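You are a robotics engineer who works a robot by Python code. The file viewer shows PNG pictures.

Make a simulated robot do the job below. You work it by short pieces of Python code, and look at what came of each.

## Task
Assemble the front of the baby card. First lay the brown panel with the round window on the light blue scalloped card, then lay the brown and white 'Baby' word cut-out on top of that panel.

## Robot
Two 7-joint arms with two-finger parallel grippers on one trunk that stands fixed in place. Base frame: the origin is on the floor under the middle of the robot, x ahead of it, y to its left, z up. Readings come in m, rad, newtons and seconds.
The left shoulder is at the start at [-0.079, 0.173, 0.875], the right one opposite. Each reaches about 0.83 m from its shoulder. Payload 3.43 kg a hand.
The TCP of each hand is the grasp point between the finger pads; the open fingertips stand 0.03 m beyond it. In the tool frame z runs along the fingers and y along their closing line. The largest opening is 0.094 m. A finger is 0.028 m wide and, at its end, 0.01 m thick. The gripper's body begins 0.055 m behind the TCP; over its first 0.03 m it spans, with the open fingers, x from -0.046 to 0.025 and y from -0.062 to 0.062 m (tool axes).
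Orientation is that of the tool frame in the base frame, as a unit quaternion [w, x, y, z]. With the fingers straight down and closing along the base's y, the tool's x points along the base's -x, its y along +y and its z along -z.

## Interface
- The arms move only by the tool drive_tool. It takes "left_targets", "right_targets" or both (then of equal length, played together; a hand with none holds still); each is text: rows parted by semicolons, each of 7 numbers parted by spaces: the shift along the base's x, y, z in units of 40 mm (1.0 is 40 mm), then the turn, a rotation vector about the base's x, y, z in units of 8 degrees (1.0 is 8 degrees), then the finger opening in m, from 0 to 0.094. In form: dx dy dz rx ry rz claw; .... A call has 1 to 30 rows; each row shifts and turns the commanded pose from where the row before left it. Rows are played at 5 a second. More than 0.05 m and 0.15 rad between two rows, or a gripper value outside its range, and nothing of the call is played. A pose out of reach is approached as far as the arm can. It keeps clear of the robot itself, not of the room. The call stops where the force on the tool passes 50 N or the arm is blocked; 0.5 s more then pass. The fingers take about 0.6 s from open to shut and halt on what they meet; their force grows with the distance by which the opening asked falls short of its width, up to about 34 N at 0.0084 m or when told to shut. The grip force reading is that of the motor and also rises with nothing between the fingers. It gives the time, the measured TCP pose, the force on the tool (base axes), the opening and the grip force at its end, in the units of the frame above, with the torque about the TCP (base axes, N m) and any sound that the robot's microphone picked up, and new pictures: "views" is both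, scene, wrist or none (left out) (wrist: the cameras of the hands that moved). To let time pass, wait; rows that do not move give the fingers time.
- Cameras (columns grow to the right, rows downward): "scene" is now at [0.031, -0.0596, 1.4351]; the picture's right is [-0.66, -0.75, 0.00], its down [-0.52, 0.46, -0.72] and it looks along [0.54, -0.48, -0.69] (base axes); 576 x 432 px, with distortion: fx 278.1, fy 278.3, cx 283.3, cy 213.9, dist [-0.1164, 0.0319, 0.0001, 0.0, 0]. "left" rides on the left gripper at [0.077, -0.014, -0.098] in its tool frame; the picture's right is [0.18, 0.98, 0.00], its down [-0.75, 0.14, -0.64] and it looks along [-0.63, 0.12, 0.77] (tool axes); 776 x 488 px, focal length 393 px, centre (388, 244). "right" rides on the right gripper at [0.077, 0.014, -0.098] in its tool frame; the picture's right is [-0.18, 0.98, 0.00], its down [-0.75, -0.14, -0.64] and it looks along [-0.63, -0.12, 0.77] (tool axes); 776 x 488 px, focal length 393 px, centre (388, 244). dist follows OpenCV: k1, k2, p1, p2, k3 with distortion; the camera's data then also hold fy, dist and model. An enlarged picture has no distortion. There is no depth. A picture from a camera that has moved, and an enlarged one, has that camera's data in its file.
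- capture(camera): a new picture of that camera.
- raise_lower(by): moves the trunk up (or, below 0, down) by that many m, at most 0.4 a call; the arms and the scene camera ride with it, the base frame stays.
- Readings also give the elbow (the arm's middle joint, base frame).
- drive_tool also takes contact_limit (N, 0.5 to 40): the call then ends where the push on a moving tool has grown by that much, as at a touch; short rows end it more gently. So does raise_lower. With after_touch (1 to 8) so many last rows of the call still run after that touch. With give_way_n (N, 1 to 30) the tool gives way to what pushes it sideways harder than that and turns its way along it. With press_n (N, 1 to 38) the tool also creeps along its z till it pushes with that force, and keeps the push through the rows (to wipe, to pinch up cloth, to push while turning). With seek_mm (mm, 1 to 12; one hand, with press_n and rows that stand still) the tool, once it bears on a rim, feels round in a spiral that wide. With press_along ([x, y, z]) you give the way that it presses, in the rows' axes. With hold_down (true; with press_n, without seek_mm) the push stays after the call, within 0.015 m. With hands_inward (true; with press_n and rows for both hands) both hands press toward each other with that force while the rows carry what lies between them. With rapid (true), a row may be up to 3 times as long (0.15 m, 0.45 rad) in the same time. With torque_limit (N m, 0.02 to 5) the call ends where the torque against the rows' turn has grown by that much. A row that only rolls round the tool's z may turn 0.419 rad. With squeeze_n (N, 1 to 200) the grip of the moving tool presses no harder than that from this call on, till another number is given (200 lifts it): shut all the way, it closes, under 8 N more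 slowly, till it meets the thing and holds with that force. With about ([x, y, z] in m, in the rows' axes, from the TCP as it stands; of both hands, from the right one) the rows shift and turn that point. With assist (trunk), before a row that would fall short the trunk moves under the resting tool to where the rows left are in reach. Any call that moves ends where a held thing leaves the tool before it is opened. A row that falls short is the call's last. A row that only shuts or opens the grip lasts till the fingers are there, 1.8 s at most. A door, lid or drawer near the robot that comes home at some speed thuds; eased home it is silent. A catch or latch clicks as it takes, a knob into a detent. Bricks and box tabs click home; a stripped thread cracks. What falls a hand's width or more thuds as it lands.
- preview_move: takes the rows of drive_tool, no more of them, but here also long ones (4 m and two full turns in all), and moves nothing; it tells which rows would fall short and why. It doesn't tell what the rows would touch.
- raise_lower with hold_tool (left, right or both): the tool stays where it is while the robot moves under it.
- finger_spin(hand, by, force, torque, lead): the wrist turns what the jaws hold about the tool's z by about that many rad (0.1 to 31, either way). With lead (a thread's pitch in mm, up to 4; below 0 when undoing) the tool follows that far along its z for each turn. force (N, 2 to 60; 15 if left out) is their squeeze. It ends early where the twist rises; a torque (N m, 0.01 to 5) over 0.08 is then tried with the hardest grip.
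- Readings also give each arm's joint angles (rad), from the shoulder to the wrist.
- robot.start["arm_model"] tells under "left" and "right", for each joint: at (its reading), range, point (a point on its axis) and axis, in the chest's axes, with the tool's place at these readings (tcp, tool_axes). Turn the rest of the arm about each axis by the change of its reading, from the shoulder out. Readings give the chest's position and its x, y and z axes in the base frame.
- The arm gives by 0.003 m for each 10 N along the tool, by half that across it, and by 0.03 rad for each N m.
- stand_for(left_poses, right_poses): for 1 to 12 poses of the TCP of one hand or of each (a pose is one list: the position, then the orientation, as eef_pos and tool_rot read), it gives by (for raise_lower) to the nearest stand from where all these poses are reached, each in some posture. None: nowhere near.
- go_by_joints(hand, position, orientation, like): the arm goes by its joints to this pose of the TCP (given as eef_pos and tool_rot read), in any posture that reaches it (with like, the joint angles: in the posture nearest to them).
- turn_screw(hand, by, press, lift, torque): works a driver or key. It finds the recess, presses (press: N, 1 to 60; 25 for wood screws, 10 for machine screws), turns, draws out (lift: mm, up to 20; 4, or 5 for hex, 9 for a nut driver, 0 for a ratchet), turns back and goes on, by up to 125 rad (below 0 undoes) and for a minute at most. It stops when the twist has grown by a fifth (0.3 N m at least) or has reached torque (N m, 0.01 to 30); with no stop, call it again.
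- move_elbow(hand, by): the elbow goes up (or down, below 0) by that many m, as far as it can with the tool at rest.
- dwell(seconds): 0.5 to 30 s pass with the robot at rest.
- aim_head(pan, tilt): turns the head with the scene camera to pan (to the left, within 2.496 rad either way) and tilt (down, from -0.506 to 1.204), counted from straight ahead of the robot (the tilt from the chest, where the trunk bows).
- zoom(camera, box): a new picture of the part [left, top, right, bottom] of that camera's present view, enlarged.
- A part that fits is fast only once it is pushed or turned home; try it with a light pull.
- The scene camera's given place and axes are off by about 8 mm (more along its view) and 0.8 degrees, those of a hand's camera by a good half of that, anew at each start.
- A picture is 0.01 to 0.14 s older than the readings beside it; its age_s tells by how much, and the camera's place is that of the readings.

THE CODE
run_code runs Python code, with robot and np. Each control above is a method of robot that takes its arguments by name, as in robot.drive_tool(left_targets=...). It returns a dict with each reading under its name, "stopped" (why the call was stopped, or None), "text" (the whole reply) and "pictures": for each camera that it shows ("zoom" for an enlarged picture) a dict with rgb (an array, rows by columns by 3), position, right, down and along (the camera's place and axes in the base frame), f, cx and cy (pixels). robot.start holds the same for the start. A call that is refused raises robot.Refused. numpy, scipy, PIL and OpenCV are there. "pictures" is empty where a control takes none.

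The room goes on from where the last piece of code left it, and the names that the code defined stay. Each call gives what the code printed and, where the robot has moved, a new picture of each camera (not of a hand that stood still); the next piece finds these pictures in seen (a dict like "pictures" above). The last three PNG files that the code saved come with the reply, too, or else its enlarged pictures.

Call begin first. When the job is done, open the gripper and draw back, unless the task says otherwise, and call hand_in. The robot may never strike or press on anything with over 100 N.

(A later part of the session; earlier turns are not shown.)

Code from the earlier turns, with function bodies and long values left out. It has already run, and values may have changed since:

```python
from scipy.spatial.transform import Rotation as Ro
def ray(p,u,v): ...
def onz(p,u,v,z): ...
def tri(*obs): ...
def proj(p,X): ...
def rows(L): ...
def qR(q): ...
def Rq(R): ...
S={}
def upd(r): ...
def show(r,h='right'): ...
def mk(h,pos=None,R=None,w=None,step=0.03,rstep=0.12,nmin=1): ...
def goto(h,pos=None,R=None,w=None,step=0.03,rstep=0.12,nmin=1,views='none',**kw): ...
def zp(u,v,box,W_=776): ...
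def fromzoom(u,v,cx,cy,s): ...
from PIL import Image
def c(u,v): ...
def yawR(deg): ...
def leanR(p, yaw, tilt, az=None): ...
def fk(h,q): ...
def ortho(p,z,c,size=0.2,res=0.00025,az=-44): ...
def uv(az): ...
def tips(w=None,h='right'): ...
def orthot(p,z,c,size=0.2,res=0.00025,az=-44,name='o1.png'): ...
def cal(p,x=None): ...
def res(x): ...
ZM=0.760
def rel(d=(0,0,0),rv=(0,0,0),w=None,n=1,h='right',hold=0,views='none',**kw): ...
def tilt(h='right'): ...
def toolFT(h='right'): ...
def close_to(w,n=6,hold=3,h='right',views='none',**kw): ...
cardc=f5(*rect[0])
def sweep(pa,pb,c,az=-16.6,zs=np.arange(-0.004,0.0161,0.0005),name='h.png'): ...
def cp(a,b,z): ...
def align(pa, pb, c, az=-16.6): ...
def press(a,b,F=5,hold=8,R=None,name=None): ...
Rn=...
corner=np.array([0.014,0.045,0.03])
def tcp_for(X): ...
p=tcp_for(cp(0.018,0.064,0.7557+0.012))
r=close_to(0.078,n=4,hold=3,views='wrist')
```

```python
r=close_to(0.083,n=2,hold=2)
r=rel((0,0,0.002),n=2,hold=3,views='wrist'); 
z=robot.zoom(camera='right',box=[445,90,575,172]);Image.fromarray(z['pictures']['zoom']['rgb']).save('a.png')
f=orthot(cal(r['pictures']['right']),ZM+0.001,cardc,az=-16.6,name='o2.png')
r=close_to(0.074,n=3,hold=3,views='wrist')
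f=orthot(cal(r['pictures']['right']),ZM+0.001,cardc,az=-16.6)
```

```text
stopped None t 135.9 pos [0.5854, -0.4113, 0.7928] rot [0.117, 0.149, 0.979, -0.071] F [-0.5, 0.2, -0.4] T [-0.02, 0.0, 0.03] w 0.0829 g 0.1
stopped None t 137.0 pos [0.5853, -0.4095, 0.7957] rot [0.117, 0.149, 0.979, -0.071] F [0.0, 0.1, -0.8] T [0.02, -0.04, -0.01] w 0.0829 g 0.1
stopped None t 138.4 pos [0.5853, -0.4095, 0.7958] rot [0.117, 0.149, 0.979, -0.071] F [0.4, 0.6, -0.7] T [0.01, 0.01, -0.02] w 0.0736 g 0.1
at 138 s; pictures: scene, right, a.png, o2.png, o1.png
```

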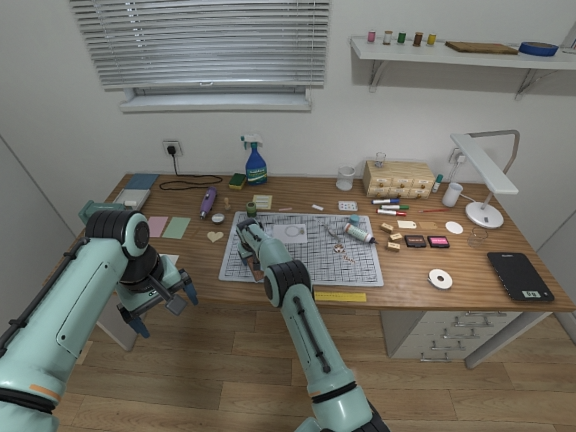

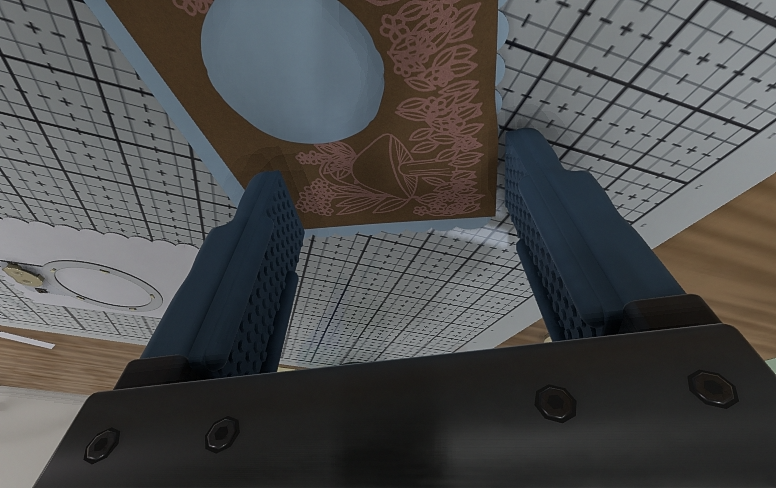

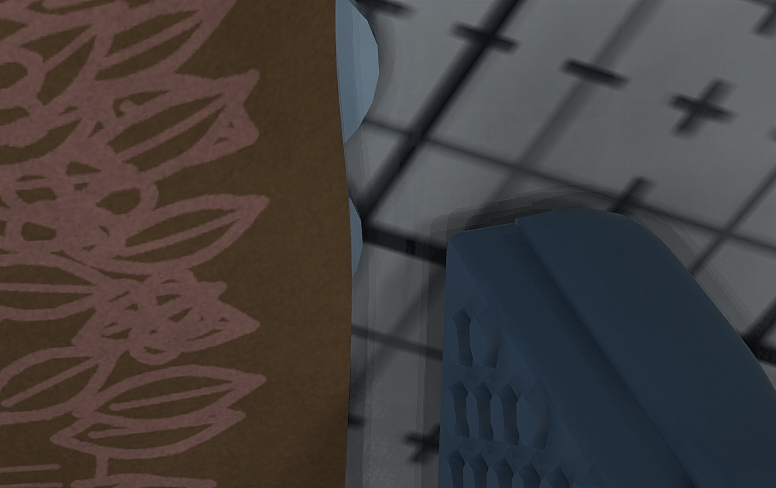

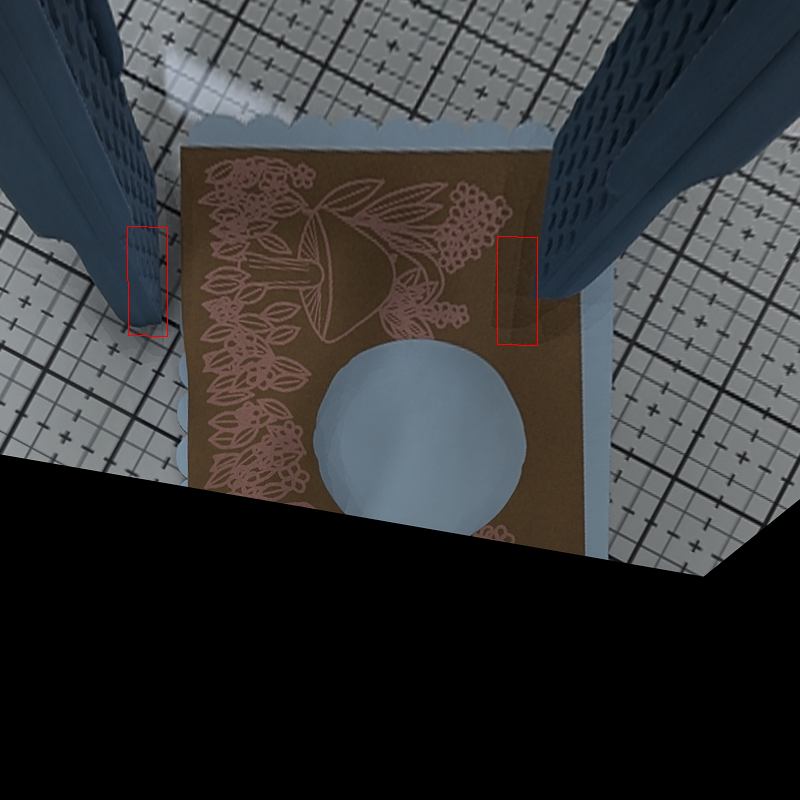

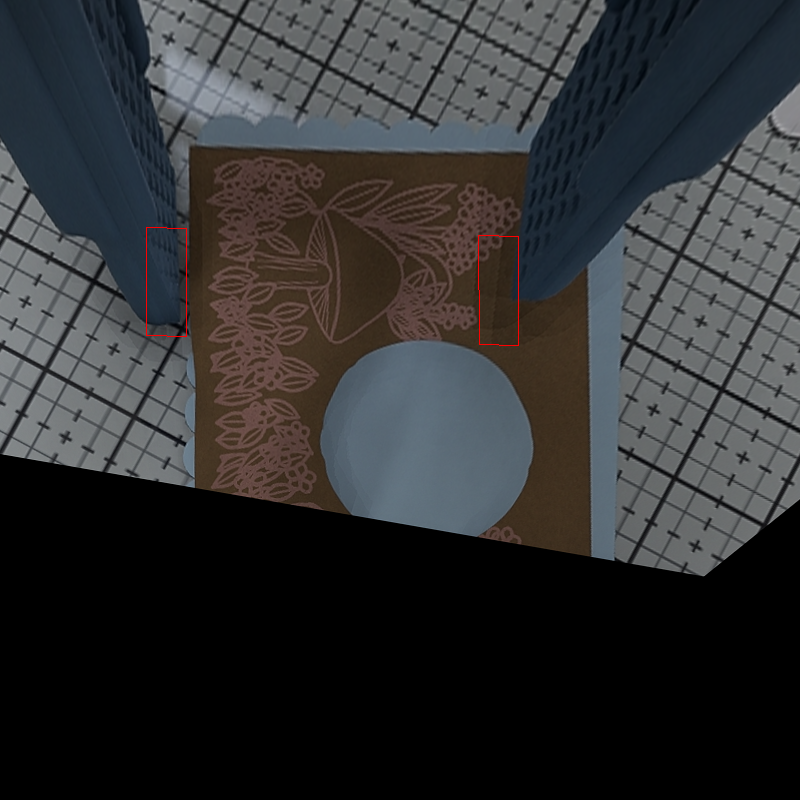

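```python
r=close_to(0.084,n=2,hold=2)
r=rel((0,0,0.03),n=6)
r=goto('right',[0.505,-0.415,0.86],yawR(-20),w=0.094); r=rel(hold=2)
zq1=cal(robot.zoom(camera='right',box=[210,40,570,300])['pictures']['zoom'])
im,f=ortho(zq1,ZM+0.001,cardc,az=-20); Image.fromarray(im).save('o1.png')
```

```text
stopped None t 139.6 pos [0.5853, -0.4095, 0.7958] rot [0.117, 0.149, 0.979, -0.071] F [-0.1, 0.1, 0.3] T [0.02, 0.03, -0.01] w 0.0835 g 0.1
stopped None t 141.4 pos [0.5852, -0.4101, 0.8259] rot [0.118, 0.149, 0.979, -0.07] F [0.1, 0.0, 1.4] T [0.02, -0.01, 0.04] w 0.0835 g 0.2
stopped None t 142.6 pos [0.5036, -0.414, 0.8593] rot [0.003, 0.175, 0.985, 0.0] F [-0.1, -0.9, -0.1] T [0.02, -0.03, 0.02] w 0.0932 g 0.0
stopped None t 143.3 pos [0.5034, -0.4143, 0.8593] rot [0.002, 0.175, 0.985, -0.001] F [0.1, -0.6, 0.0] T [-0.05, 0.01, -0.01] w 0.0932 g 0.1
at 143 s; pictures: scene, right, o1.png
```

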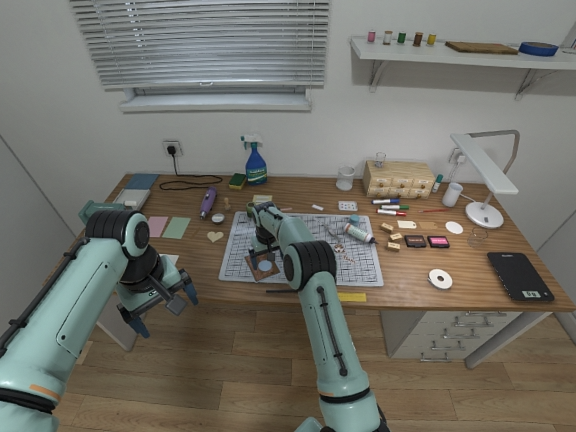

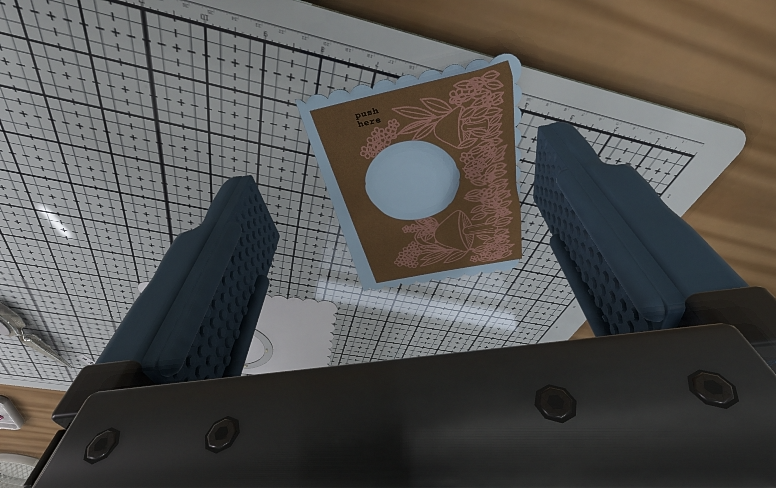

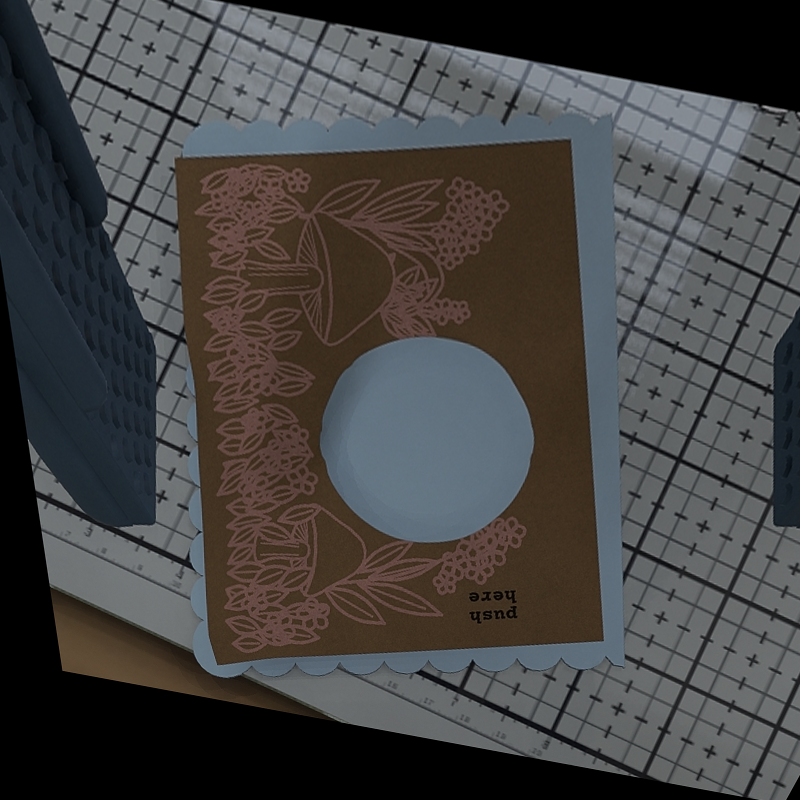

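```python
wc=f(427,439); print(wc)
psi=-33.65; Rn=leanR(None,psi,6,psi)*Ro.from_euler('x',0.4,degrees=True); print(Rn.apply([0,1,0]))
w=0.071
tipc=wc+(0.001+w/2)*uv(psi+90); tipc[2]=0.7557+0.0015+0.014
p=tipc-Rn.apply([0,0,0.03]); print(p)
print(robot.preview_move(right_targets=rows(mk('right',p-[0,0,0.016],Rn,w)))['text'])
r=goto('right',p+[0,0,0.02],Rn,w=w); r=rel(hold=4)
r=goto('right',p,Rn,w=w,step=0.008,views='wrist'); print(tilt())
f=orthot(cal(r['pictures']['right']),ZM+0.001,cardc,az=-18.65)
```

```text
[ 0.5479 -0.4258  0.761 ]
[ 0.5547  0.832  -0.0069]
[ 0.5656 -0.3935  0.801 ]
every row is in reach
stopped None t 144.8 pos [0.5664, -0.3923, 0.8216] rot [0.048, 0.289, 0.956, -0.017] F [0.2, -1.0, 0.5] T [0.0, 0.0, -0.01] w 0.0711 g 0.0
stopped None t 145.8 pos [0.5665, -0.3924, 0.8216] rot [0.048, 0.29, 0.956, -0.018] F [-0.8, 0.2, 0.2] T [0.0, 0.01, 0.01] w 0.0711 g 0.1
stopped None t 147.0 pos [0.5649, -0.3941, 0.8009] rot [0.048, 0.29, 0.956, -0.018] F [-0.2, -0.6, 0.3] T [0.0, 0.01, -0.04] w 0.0711 g 0.0
xz -0.1021 yz -0.0066
at 147 s; pictures: scene, right, o1.png
```

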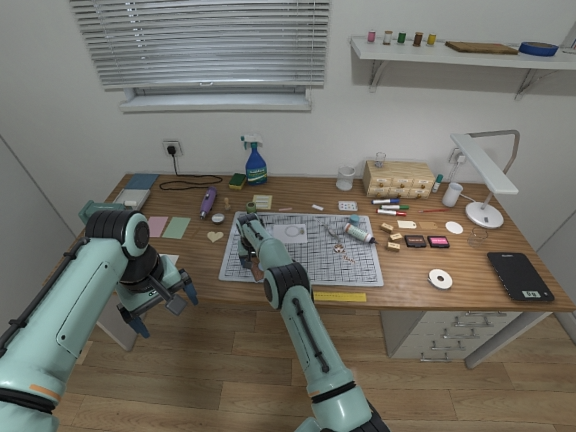

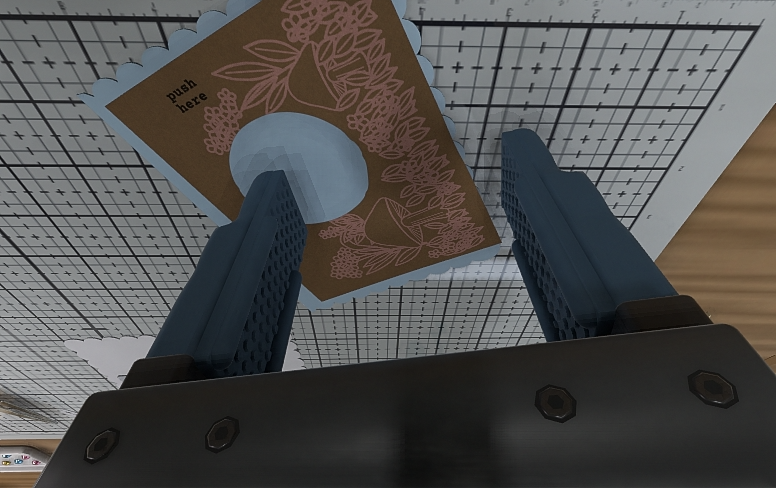

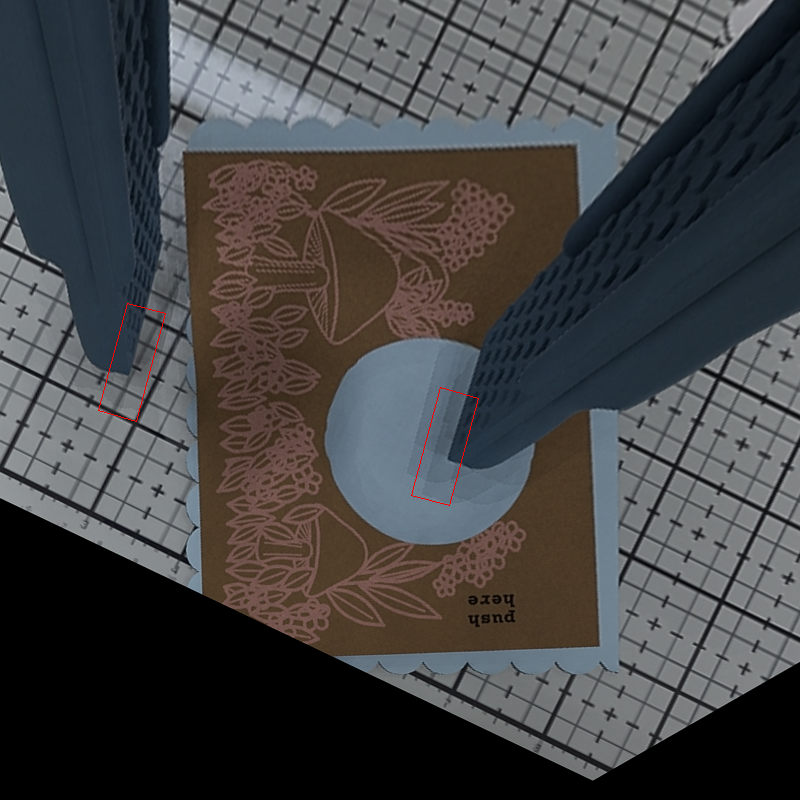

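```python
Rt=qR(S['right_tool_rot'])
r=rel(-0.001*uv(psi+90),rv=Rt.apply([-0.9,0,0]),w=0.067,n=2,hold=3); print(tilt())
r=rel((0,0,-0.017),n=17,contact_limit=2.5); print(tilt())
for i in range(4):
    r=rel((0,0,-0.0005),hold=4,views='none'); print(r['right_mean force'],toolFT())
    if r['right_mean force'][2]>1.8: break
pc=cal(robot.capture(camera='right')['pictures']['right'])
f=orthot(pc,ZM+0.001,cardc,az=-18.65)
```

```text
stopped None t 148.0 pos [0.5674, -0.3947, 0.8018] rot [0.051, 0.29, 0.956, -0.012] F [-0.2, 0.1, -0.3] T [0.01, -0.01, 0.01] w 0.0674 g 0.0
xz -0.1044 yz 0.0066
stopped stopped in row 17 (right hand): the force on the tool changed by as much as was asked; the commanded pose now lies on the row's line, as far along as the tool got t 151.9 pos [0.5667, -0.3958, 0.7885] rot [0.051, 0.29, 0.956, -0.012] F [0.5, 0.4, -0.1] T [0.01, 0.02, -0.01] w 0.0674 g 0.1
xz -0.1044 yz 0.0066
stopped None t 152.9 pos [0.5666, -0.3958, 0.7885] rot [0.051, 0.29, 0.956, -0.012] F [-0.8, -0.9, 1.1] T [0.02, 0.04, -0.01] w 0.0674 g 0.0
[0.04, -0.12, 0.15] ('F', array([ 0.05, -1.19, -1.12]), 'T', array([0.007, 0.044, 0.01 ]))
stopped None t 154.0 pos [0.5666, -0.3958, 0.7883] rot [0.051, 0.29, 0.955, -0.012] F [0.5, -0.7, 2.8] T [-0.04, 0.03, 0.02] w 0.0674 g 0.2
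[0.14, 0.3, 1.51] ('F', array([-1.09, -0.29, -2.7 ]), 'T', array([ 0.048,  0.003, -0.025]))
stopped None t 155.1 pos [0.5664, -0.3957, 0.7882] rot [0.051, 0.29, 0.956, -0.012] F [0.9, 0.2, 2.5] T [-0.02, 0.07, 0.0] w 0.0674 g 0.1
[0.4, -0.27, 2.47] ('F', array([-0.89,  0.68, -2.42]), 'T', array([ 0.055,  0.047, -0.005]))
at 155 s; pictures: scene, right, o1.png
```

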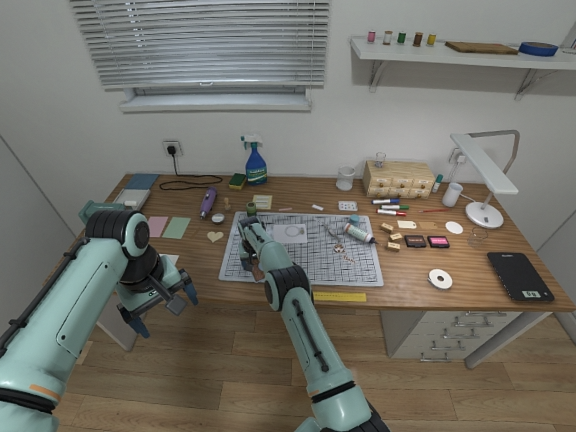

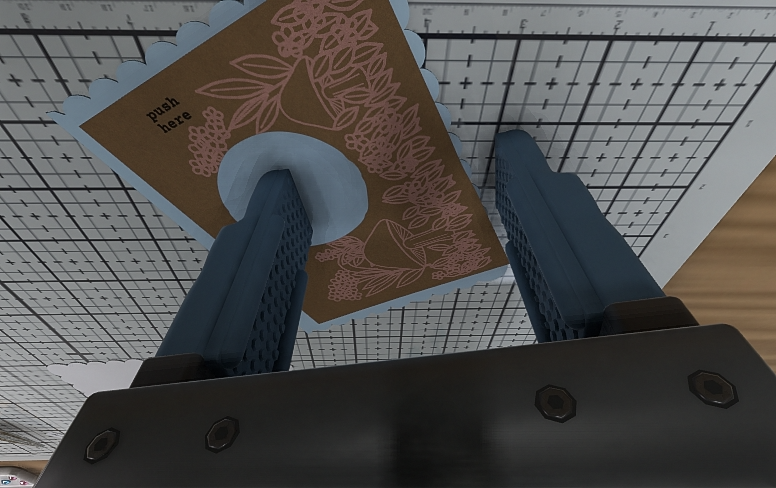

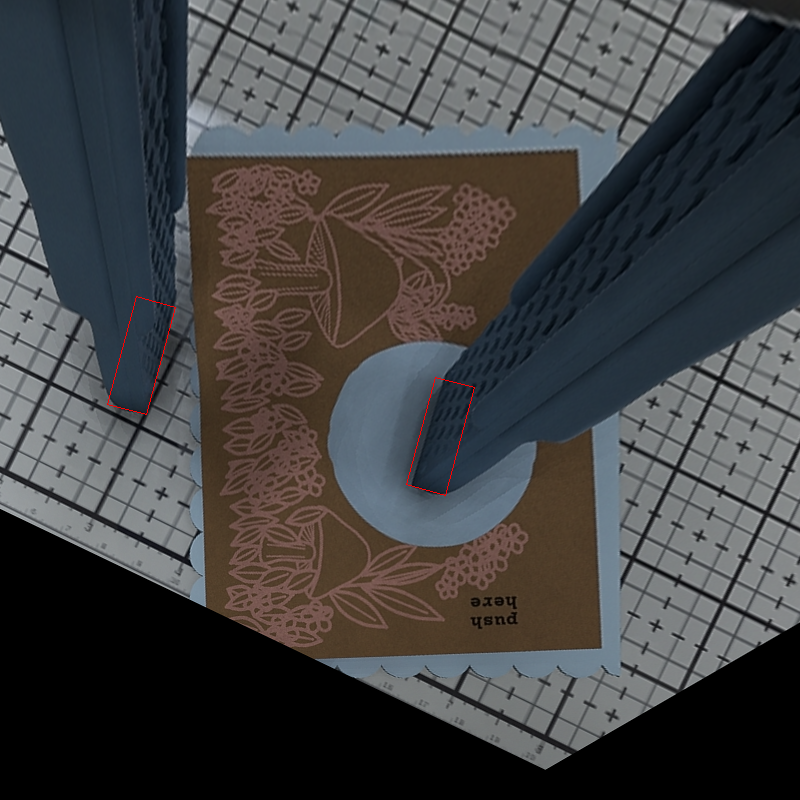

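```python
r=close_to(0.063,n=1,hold=4,views='wrist'); print(toolFT())
f=orthot(cal(r['pictures']['right']),ZM+0.001,cardc,az=-18.65,name='o2.png')
r=close_to(0.0595,n=1,hold=4,views='wrist'); print(toolFT())
f=orthot(cal(r['pictures']['right']),ZM+0.001,cardc,az=-18.65)
```

```text
stopped None t 156.5 pos [0.5656, -0.396, 0.7869] rot [0.052, 0.29, 0.956, -0.01] F [0.0, 0.1, 3.2] T [-0.09, 0.09, -0.01] w 0.063 g 0.1
('F', array([-0.28,  0.12, -3.19]), 'T', array([ 0.125,  0.025, -0.003]))
stopped None t 157.7 pos [0.5654, -0.3959, 0.7866] rot [0.052, 0.29, 0.956, -0.012] F [0.4, -0.3, 4.0] T [-0.08, 0.14, 0.0] w 0.0595 g 0.1
('F', array([-0.92,  0.  , -3.92]), 'T', array([ 0.144,  0.072, -0.015]))
at 158 s; pictures: scene, right, o2.png, o1.png
```

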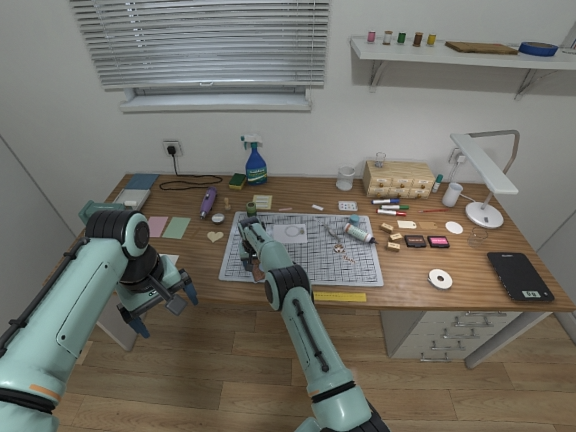

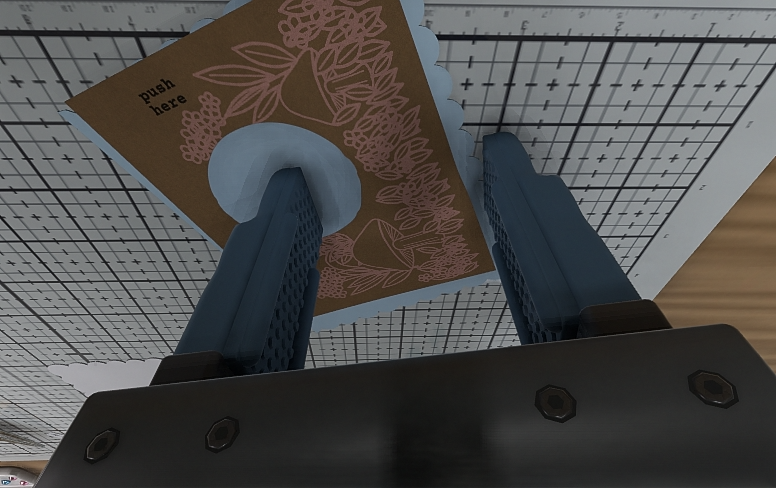

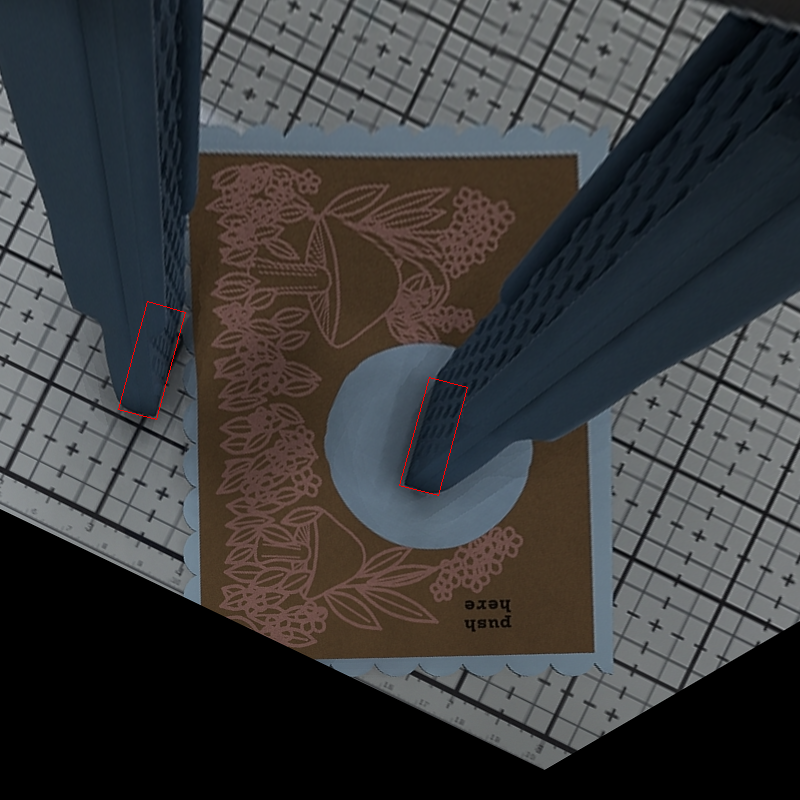

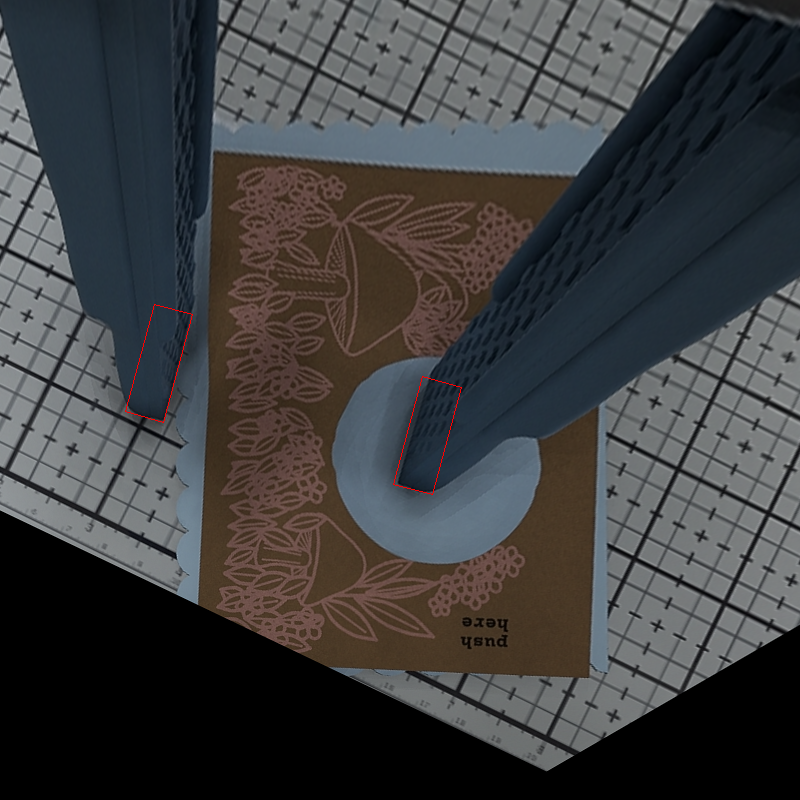

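```python
r=rel((0,0,0.004),n=4,hold=1)
r=rel((0,0,0.026),n=6)
def look(name='o1.png',az=-18.65):
    r=goto('right',[0.505,-0.415,0.86],yawR(-20),w=0.094); r=rel(hold=3)
    z=cal(robot.zoom(camera='right',box=[210,30,570,290])['pictures']['zoom'])
    im,f=ortho(z,ZM+0.001,cardc,az=az); Image.fromarray(im).save(name); return z,f
zq1,f=look()
```

```text
stopped None t 158.9 pos [0.5662, -0.396, 0.7907] rot [0.051, 0.289, 0.956, -0.01] F [0.8, 0.7, -0.7] T [0.02, 0.0, 0.05] w 0.0595 g 0.0
stopped None t 160.4 pos [0.5663, -0.3952, 0.8168] rot [0.052, 0.289, 0.956, -0.01] F [0.0, -0.5, -0.5] T [0.01, 0.0, 0.0] w 0.0595 g 0.1
stopped None t 161.6 pos [0.507, -0.4146, 0.8615] rot [0.0, 0.174, 0.985, -0.001] F [-0.2, -0.4, 0.1] T [-0.02, 0.01, -0.03] w 0.094 g 0.0
stopped None t 162.4 pos [0.5069, -0.4147, 0.8615] rot [-0.001, 0.174, 0.985, -0.001] F [0.6, 0.4, -0.2] T [0.0, 0.02, -0.02] w 0.094 g 0.0
at 162 s; pictures: scene, right, o1.png
```

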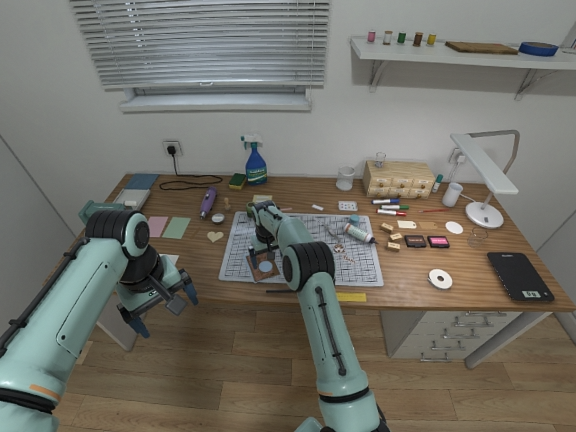

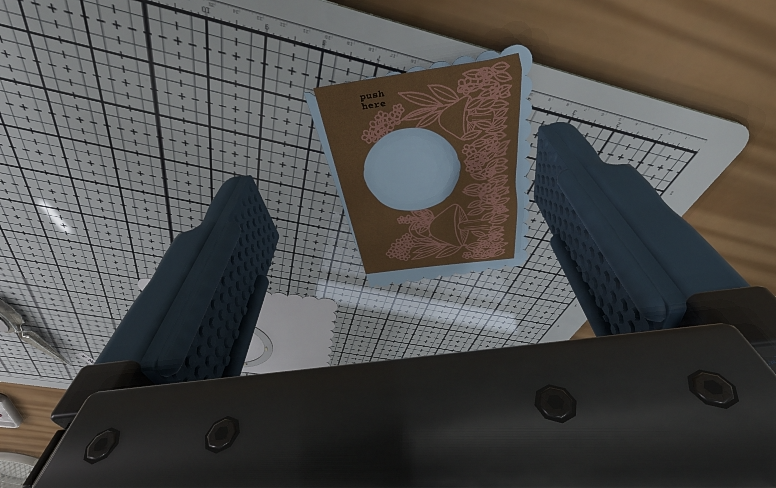

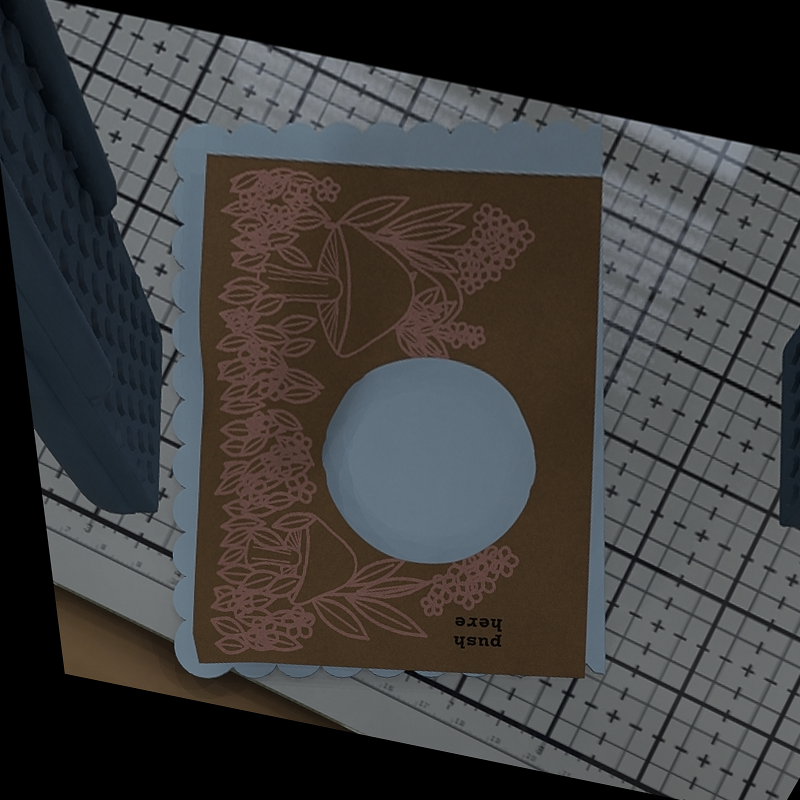

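```python
wc=f(429,460); print(wc)
psi=71.6; Rn=yawR(psi)*Ro.from_euler('x',-0.2,degrees=True); print(Rn.apply([0,1,0]))
w=0.055
tipc=wc+(0.003+w/2)*uv(psi+90); tipc[2]=0.7557+0.014
p=tipc-Rn.apply([0,0,0.03]); print(p)
print(robot.preview_move(right_targets=rows(mk('right',p-[0,0,0.016],Rn,w)))['text'])
r=goto('right',p+[0,0,0.03],Rn,w=w); r=rel(hold=4)
r=goto('right',p,Rn,w=w,step=0.008); r=rel(hold=2,views='wrist'); print(tilt())
f=orthot(cal(r['pictures']['right']),ZM+0.001,cardc,az=-18.65)
```

```text
[ 0.5428 -0.4249  0.761 ]
[-0.9489  0.3156  0.0035]
[ 0.514  -0.4153  0.7997]
every row is in reach
stopped None t 165.9 pos [0.5123, -0.4139, 0.8271] rot [0.0, -0.586, 0.81, 0.002] F [0.0, -0.4, 0.2] T [0.01, 0.02, 0.0] w 0.0548 g 0.0
stopped None t 166.9 pos [0.5122, -0.4139, 0.8269] rot [-0.001, -0.586, 0.81, 0.001] F [-0.3, -0.2, 0.1] T [-0.01, 0.02, 0.01] w 0.0548 g 0.0
stopped None t 168.2 pos [0.5144, -0.4165, 0.7995] rot [0.0, -0.586, 0.81, 0.002] F [-0.2, 0.0, 0.0] T [0.0, 0.03, 0.01] w 0.0548 g 0.0
stopped None t 168.8 pos [0.5142, -0.4162, 0.7993] rot [-0.001, -0.586, 0.81, 0.001] F [-0.7, 0.1, -0.3] T [0.02, -0.03, 0.0] w 0.0548 g 0.0
xz 0.0004 yz 0.0028
at 169 s; pictures: scene, right, o1.png
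```

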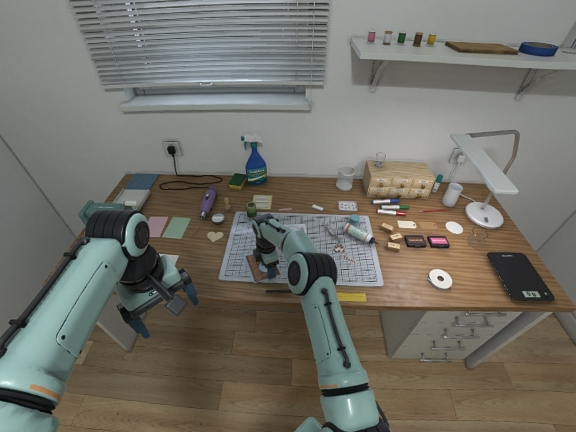

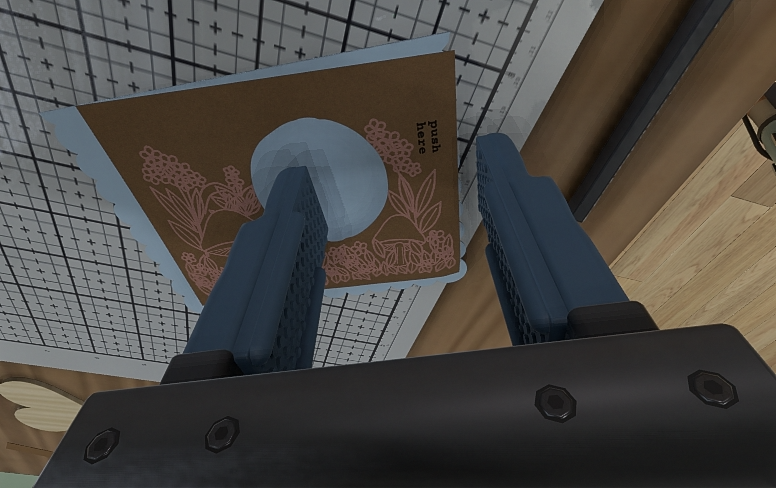

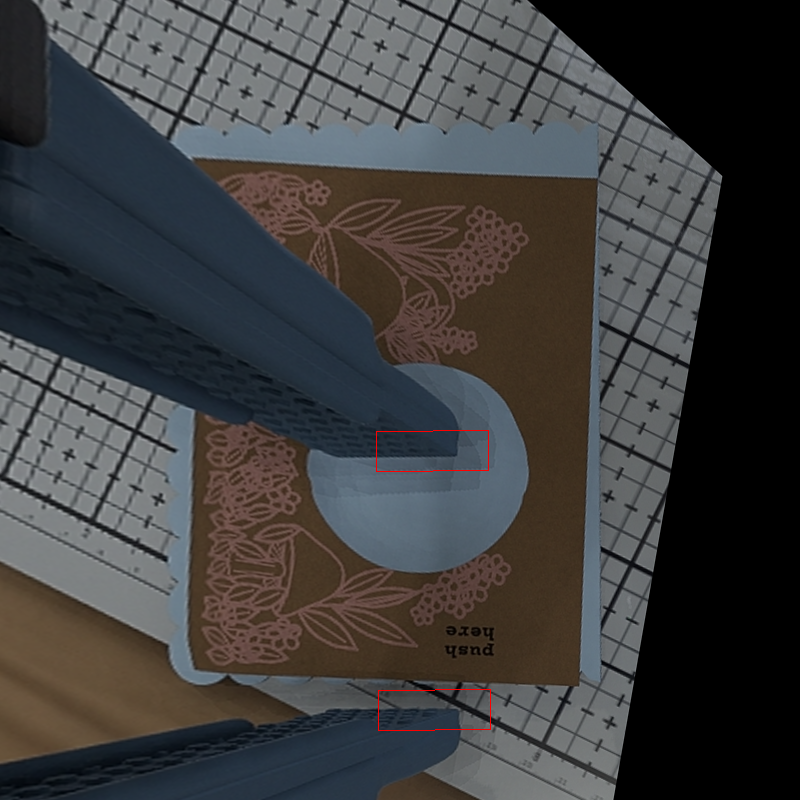

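```python
r=rel(0.0025*uv(161.35)+0.002*uv(71.35),n=2,hold=3); print(tilt())
r=rel((0,0,-0.017),n=17,contact_limit=2.5); print(tilt())
for i in range(5):
    r=rel((0,0,-0.0005),hold=4,views='none'); print(r['right_mean force'],toolFT())
    if r['right_mean force'][2]>1.3: break
pc=cal(robot.capture(camera='right')['pictures']['right'])
f=orthot(pc,ZM+0.001,cardc,az=-18.65)
```

```text
stopped None t 169.9 pos [0.5099, -0.4159, 0.7993] rot [-0.001, -0.586, 0.81, 0.001] F [-0.1, 0.3, 0.1] T [0.05, -0.01, -0.03] w 0.0548 g 0.1
xz 0.0004 yz 0.0028
stopped stopped in row 17 (right hand): the force on the tool changed by as much as was asked; the commanded pose now lies on the row's line, as far along as the tool got t 173.9 pos [0.5116, -0.4144, 0.7865] rot [-0.001, -0.585, 0.811, 0.001] F [0.1, -0.2, 1.3] T [-0.01, -0.02, -0.02] w 0.0548 g 0.0
xz 0.0005 yz 0.0028
stopped None t 175.2 pos [0.5112, -0.4139, 0.7864] rot [-0.001, -0.585, 0.811, 0.003] F [0.3, 0.2, 2.1] T [-0.05, -0.06, -0.01] w 0.0548 g 0.2
[0.11, -0.28, 2.13] ('F', array([-0.29, -0.21, -2.1 ]), 'T', array([0.073, 0.028, 0.01 ]))
at 175 s; pictures: scene, right, o1.png
```

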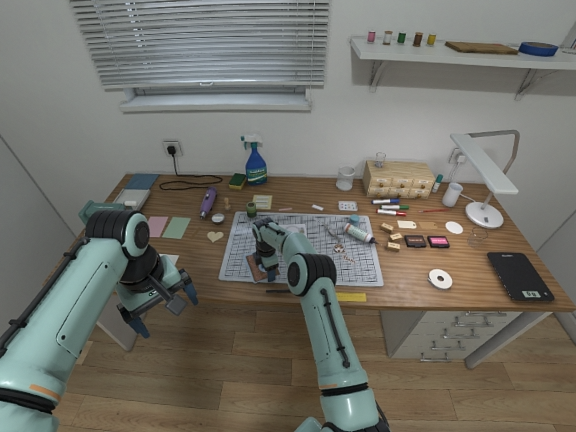

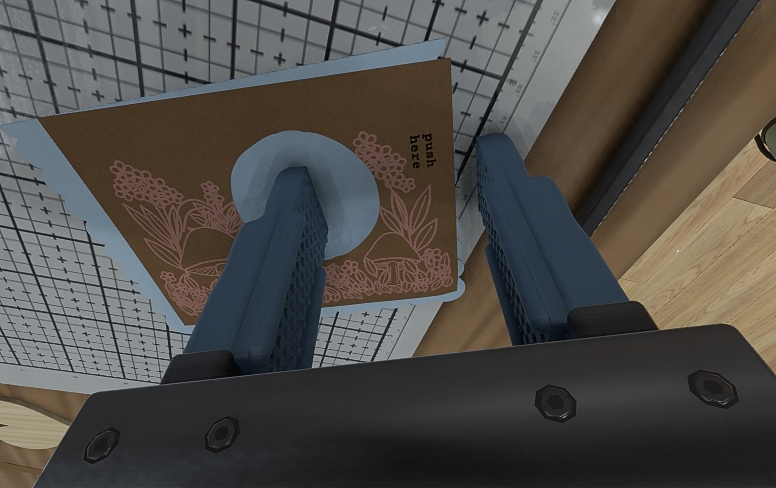

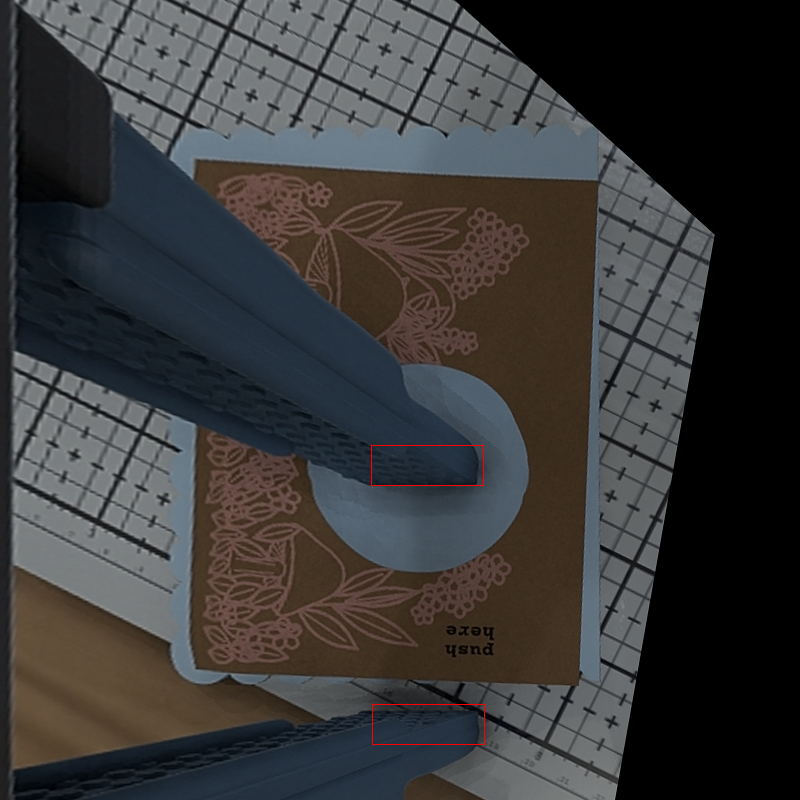

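```python
r=close_to(0.0495,n=1,hold=8,views='wrist',squeeze_n=3); print(toolFT())
f=orthot(cal(r['pictures']['right']),ZM+0.001,cardc,az=-18.65)
```

```text
stopped None t 177.4 pos [0.5114, -0.4139, 0.7863] rot [0.002, -0.585, 0.811, 0.001] F [-0.8, -0.1, 1.7] T [-0.04, -0.05, -0.02] w 0.0487 g 0.0
('F', array([ 0.34,  0.73, -1.7 ]), 'T', array([0.06 , 0.022, 0.02 ]))
at 177 s; pictures: scene, right, o1.png
```

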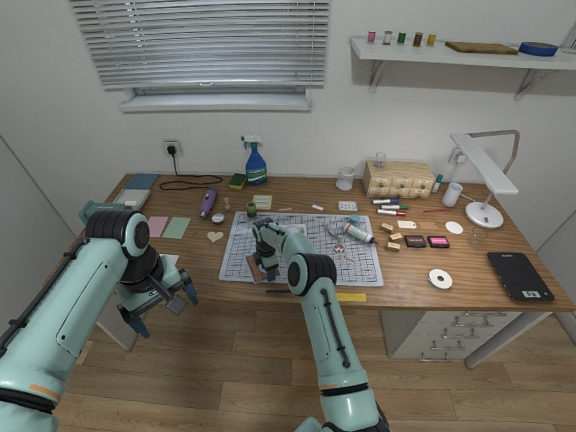

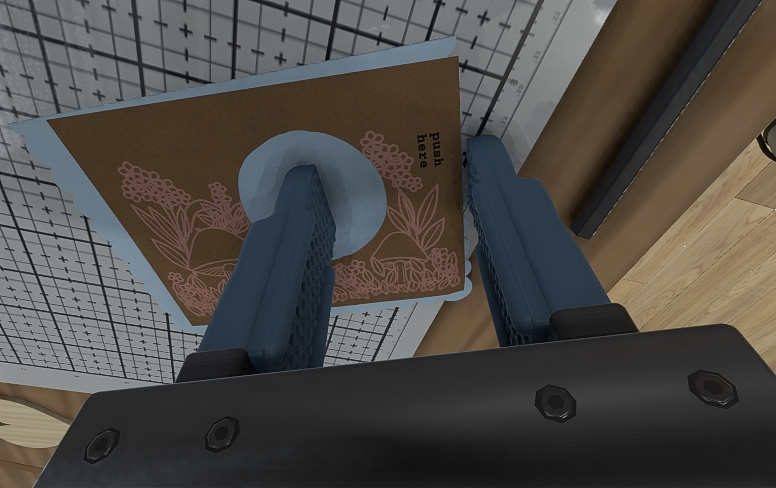

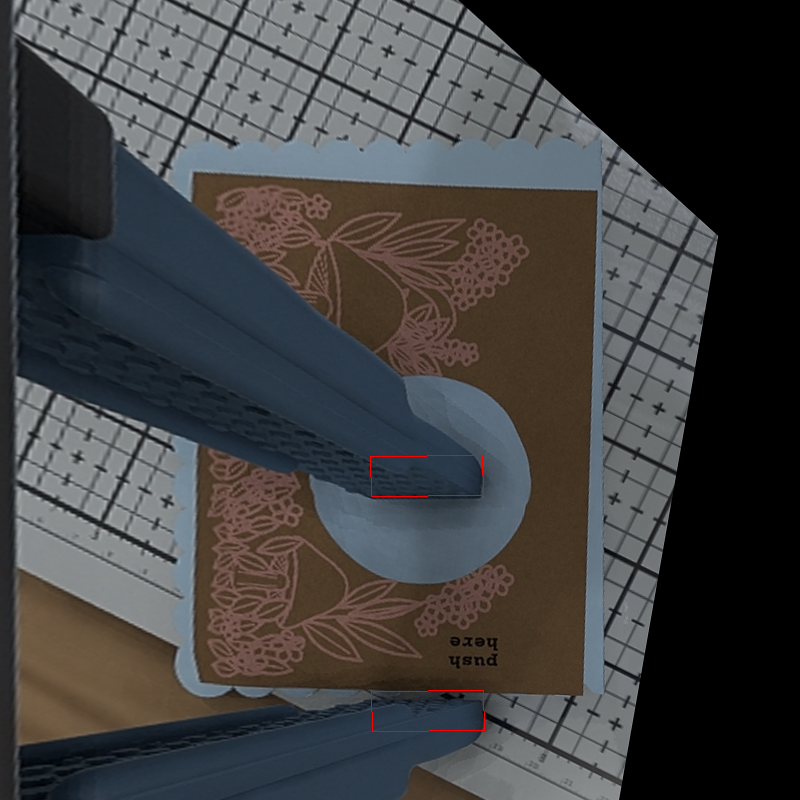

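```python
r=close_to(0.0472,n=1,hold=10,views='wrist',squeeze_n=3); print(toolFT())
f=orthot(cal(r['pictures']['right']),ZM+0.001,cardc,az=-18.65)
```

```text
stopped None t 180.0 pos [0.5111, -0.4145, 0.7864] rot [0.001, -0.585, 0.811, 0.002] F [-0.5, -0.2, 1.1] T [-0.01, -0.04, -0.03] w 0.0469 g 0.1
('F', array([ 0.34,  0.41, -1.1 ]), 'T', array([ 0.041, -0.003,  0.03 ]))
at 180 s; pictures: scene, o1.png
```

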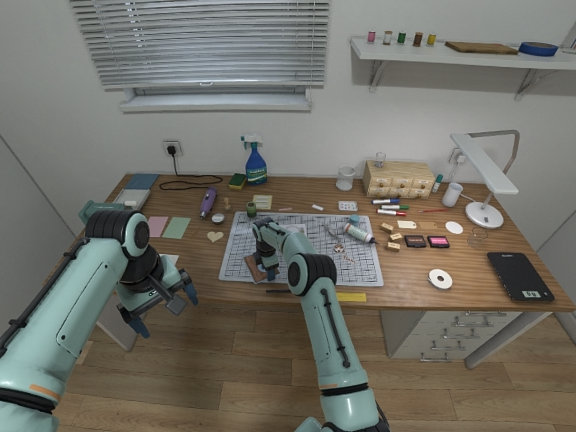

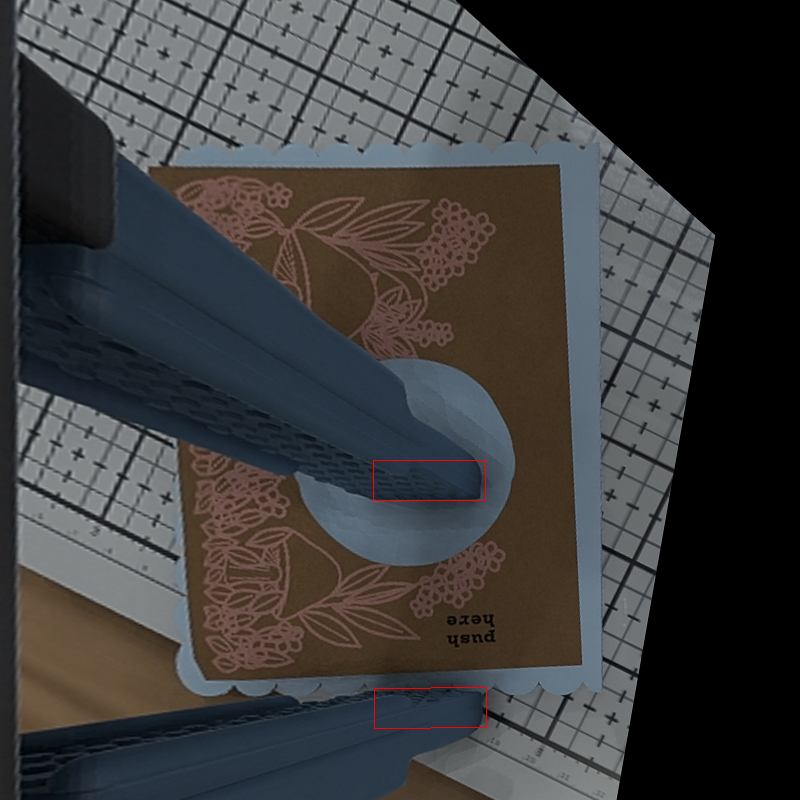

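```python
r=rel((0,0,0.004),n=4,hold=1)
r=rel((0,0,0.03),n=6,squeeze_n=30)
zq1,f=look()
```

```text
stopped None t 181.1 pos [0.5128, -0.4136, 0.7894] rot [0.001, -0.585, 0.811, 0.004] F [0.1, -0.1, 0.5] T [0.01, 0.0, 0.02] w 0.0469 g 0.1
stopped None t 182.8 pos [0.5125, -0.4147, 0.8205] rot [0.001, -0.585, 0.811, 0.004] F [-0.1, 0.5, 0.5] T [0.01, -0.03, 0.01] w 0.0469 g 0.0
stopped None t 186.2 pos [0.5043, -0.4143, 0.8577] rot [0.001, 0.172, 0.985, 0.001] F [0.1, -0.2, -0.7] T [0.0, -0.03, 0.04] w 0.0935 g 0.1
stopped None t 187.0 pos [0.5041, -0.4144, 0.8578] rot [0.0, 0.171, 0.985, 0.0] F [0.3, 0.2, -0.1] T [-0.01, 0.02, -0.01] w 0.0935 g 0.1
at 187 s; pictures: scene, right, o1.png
```

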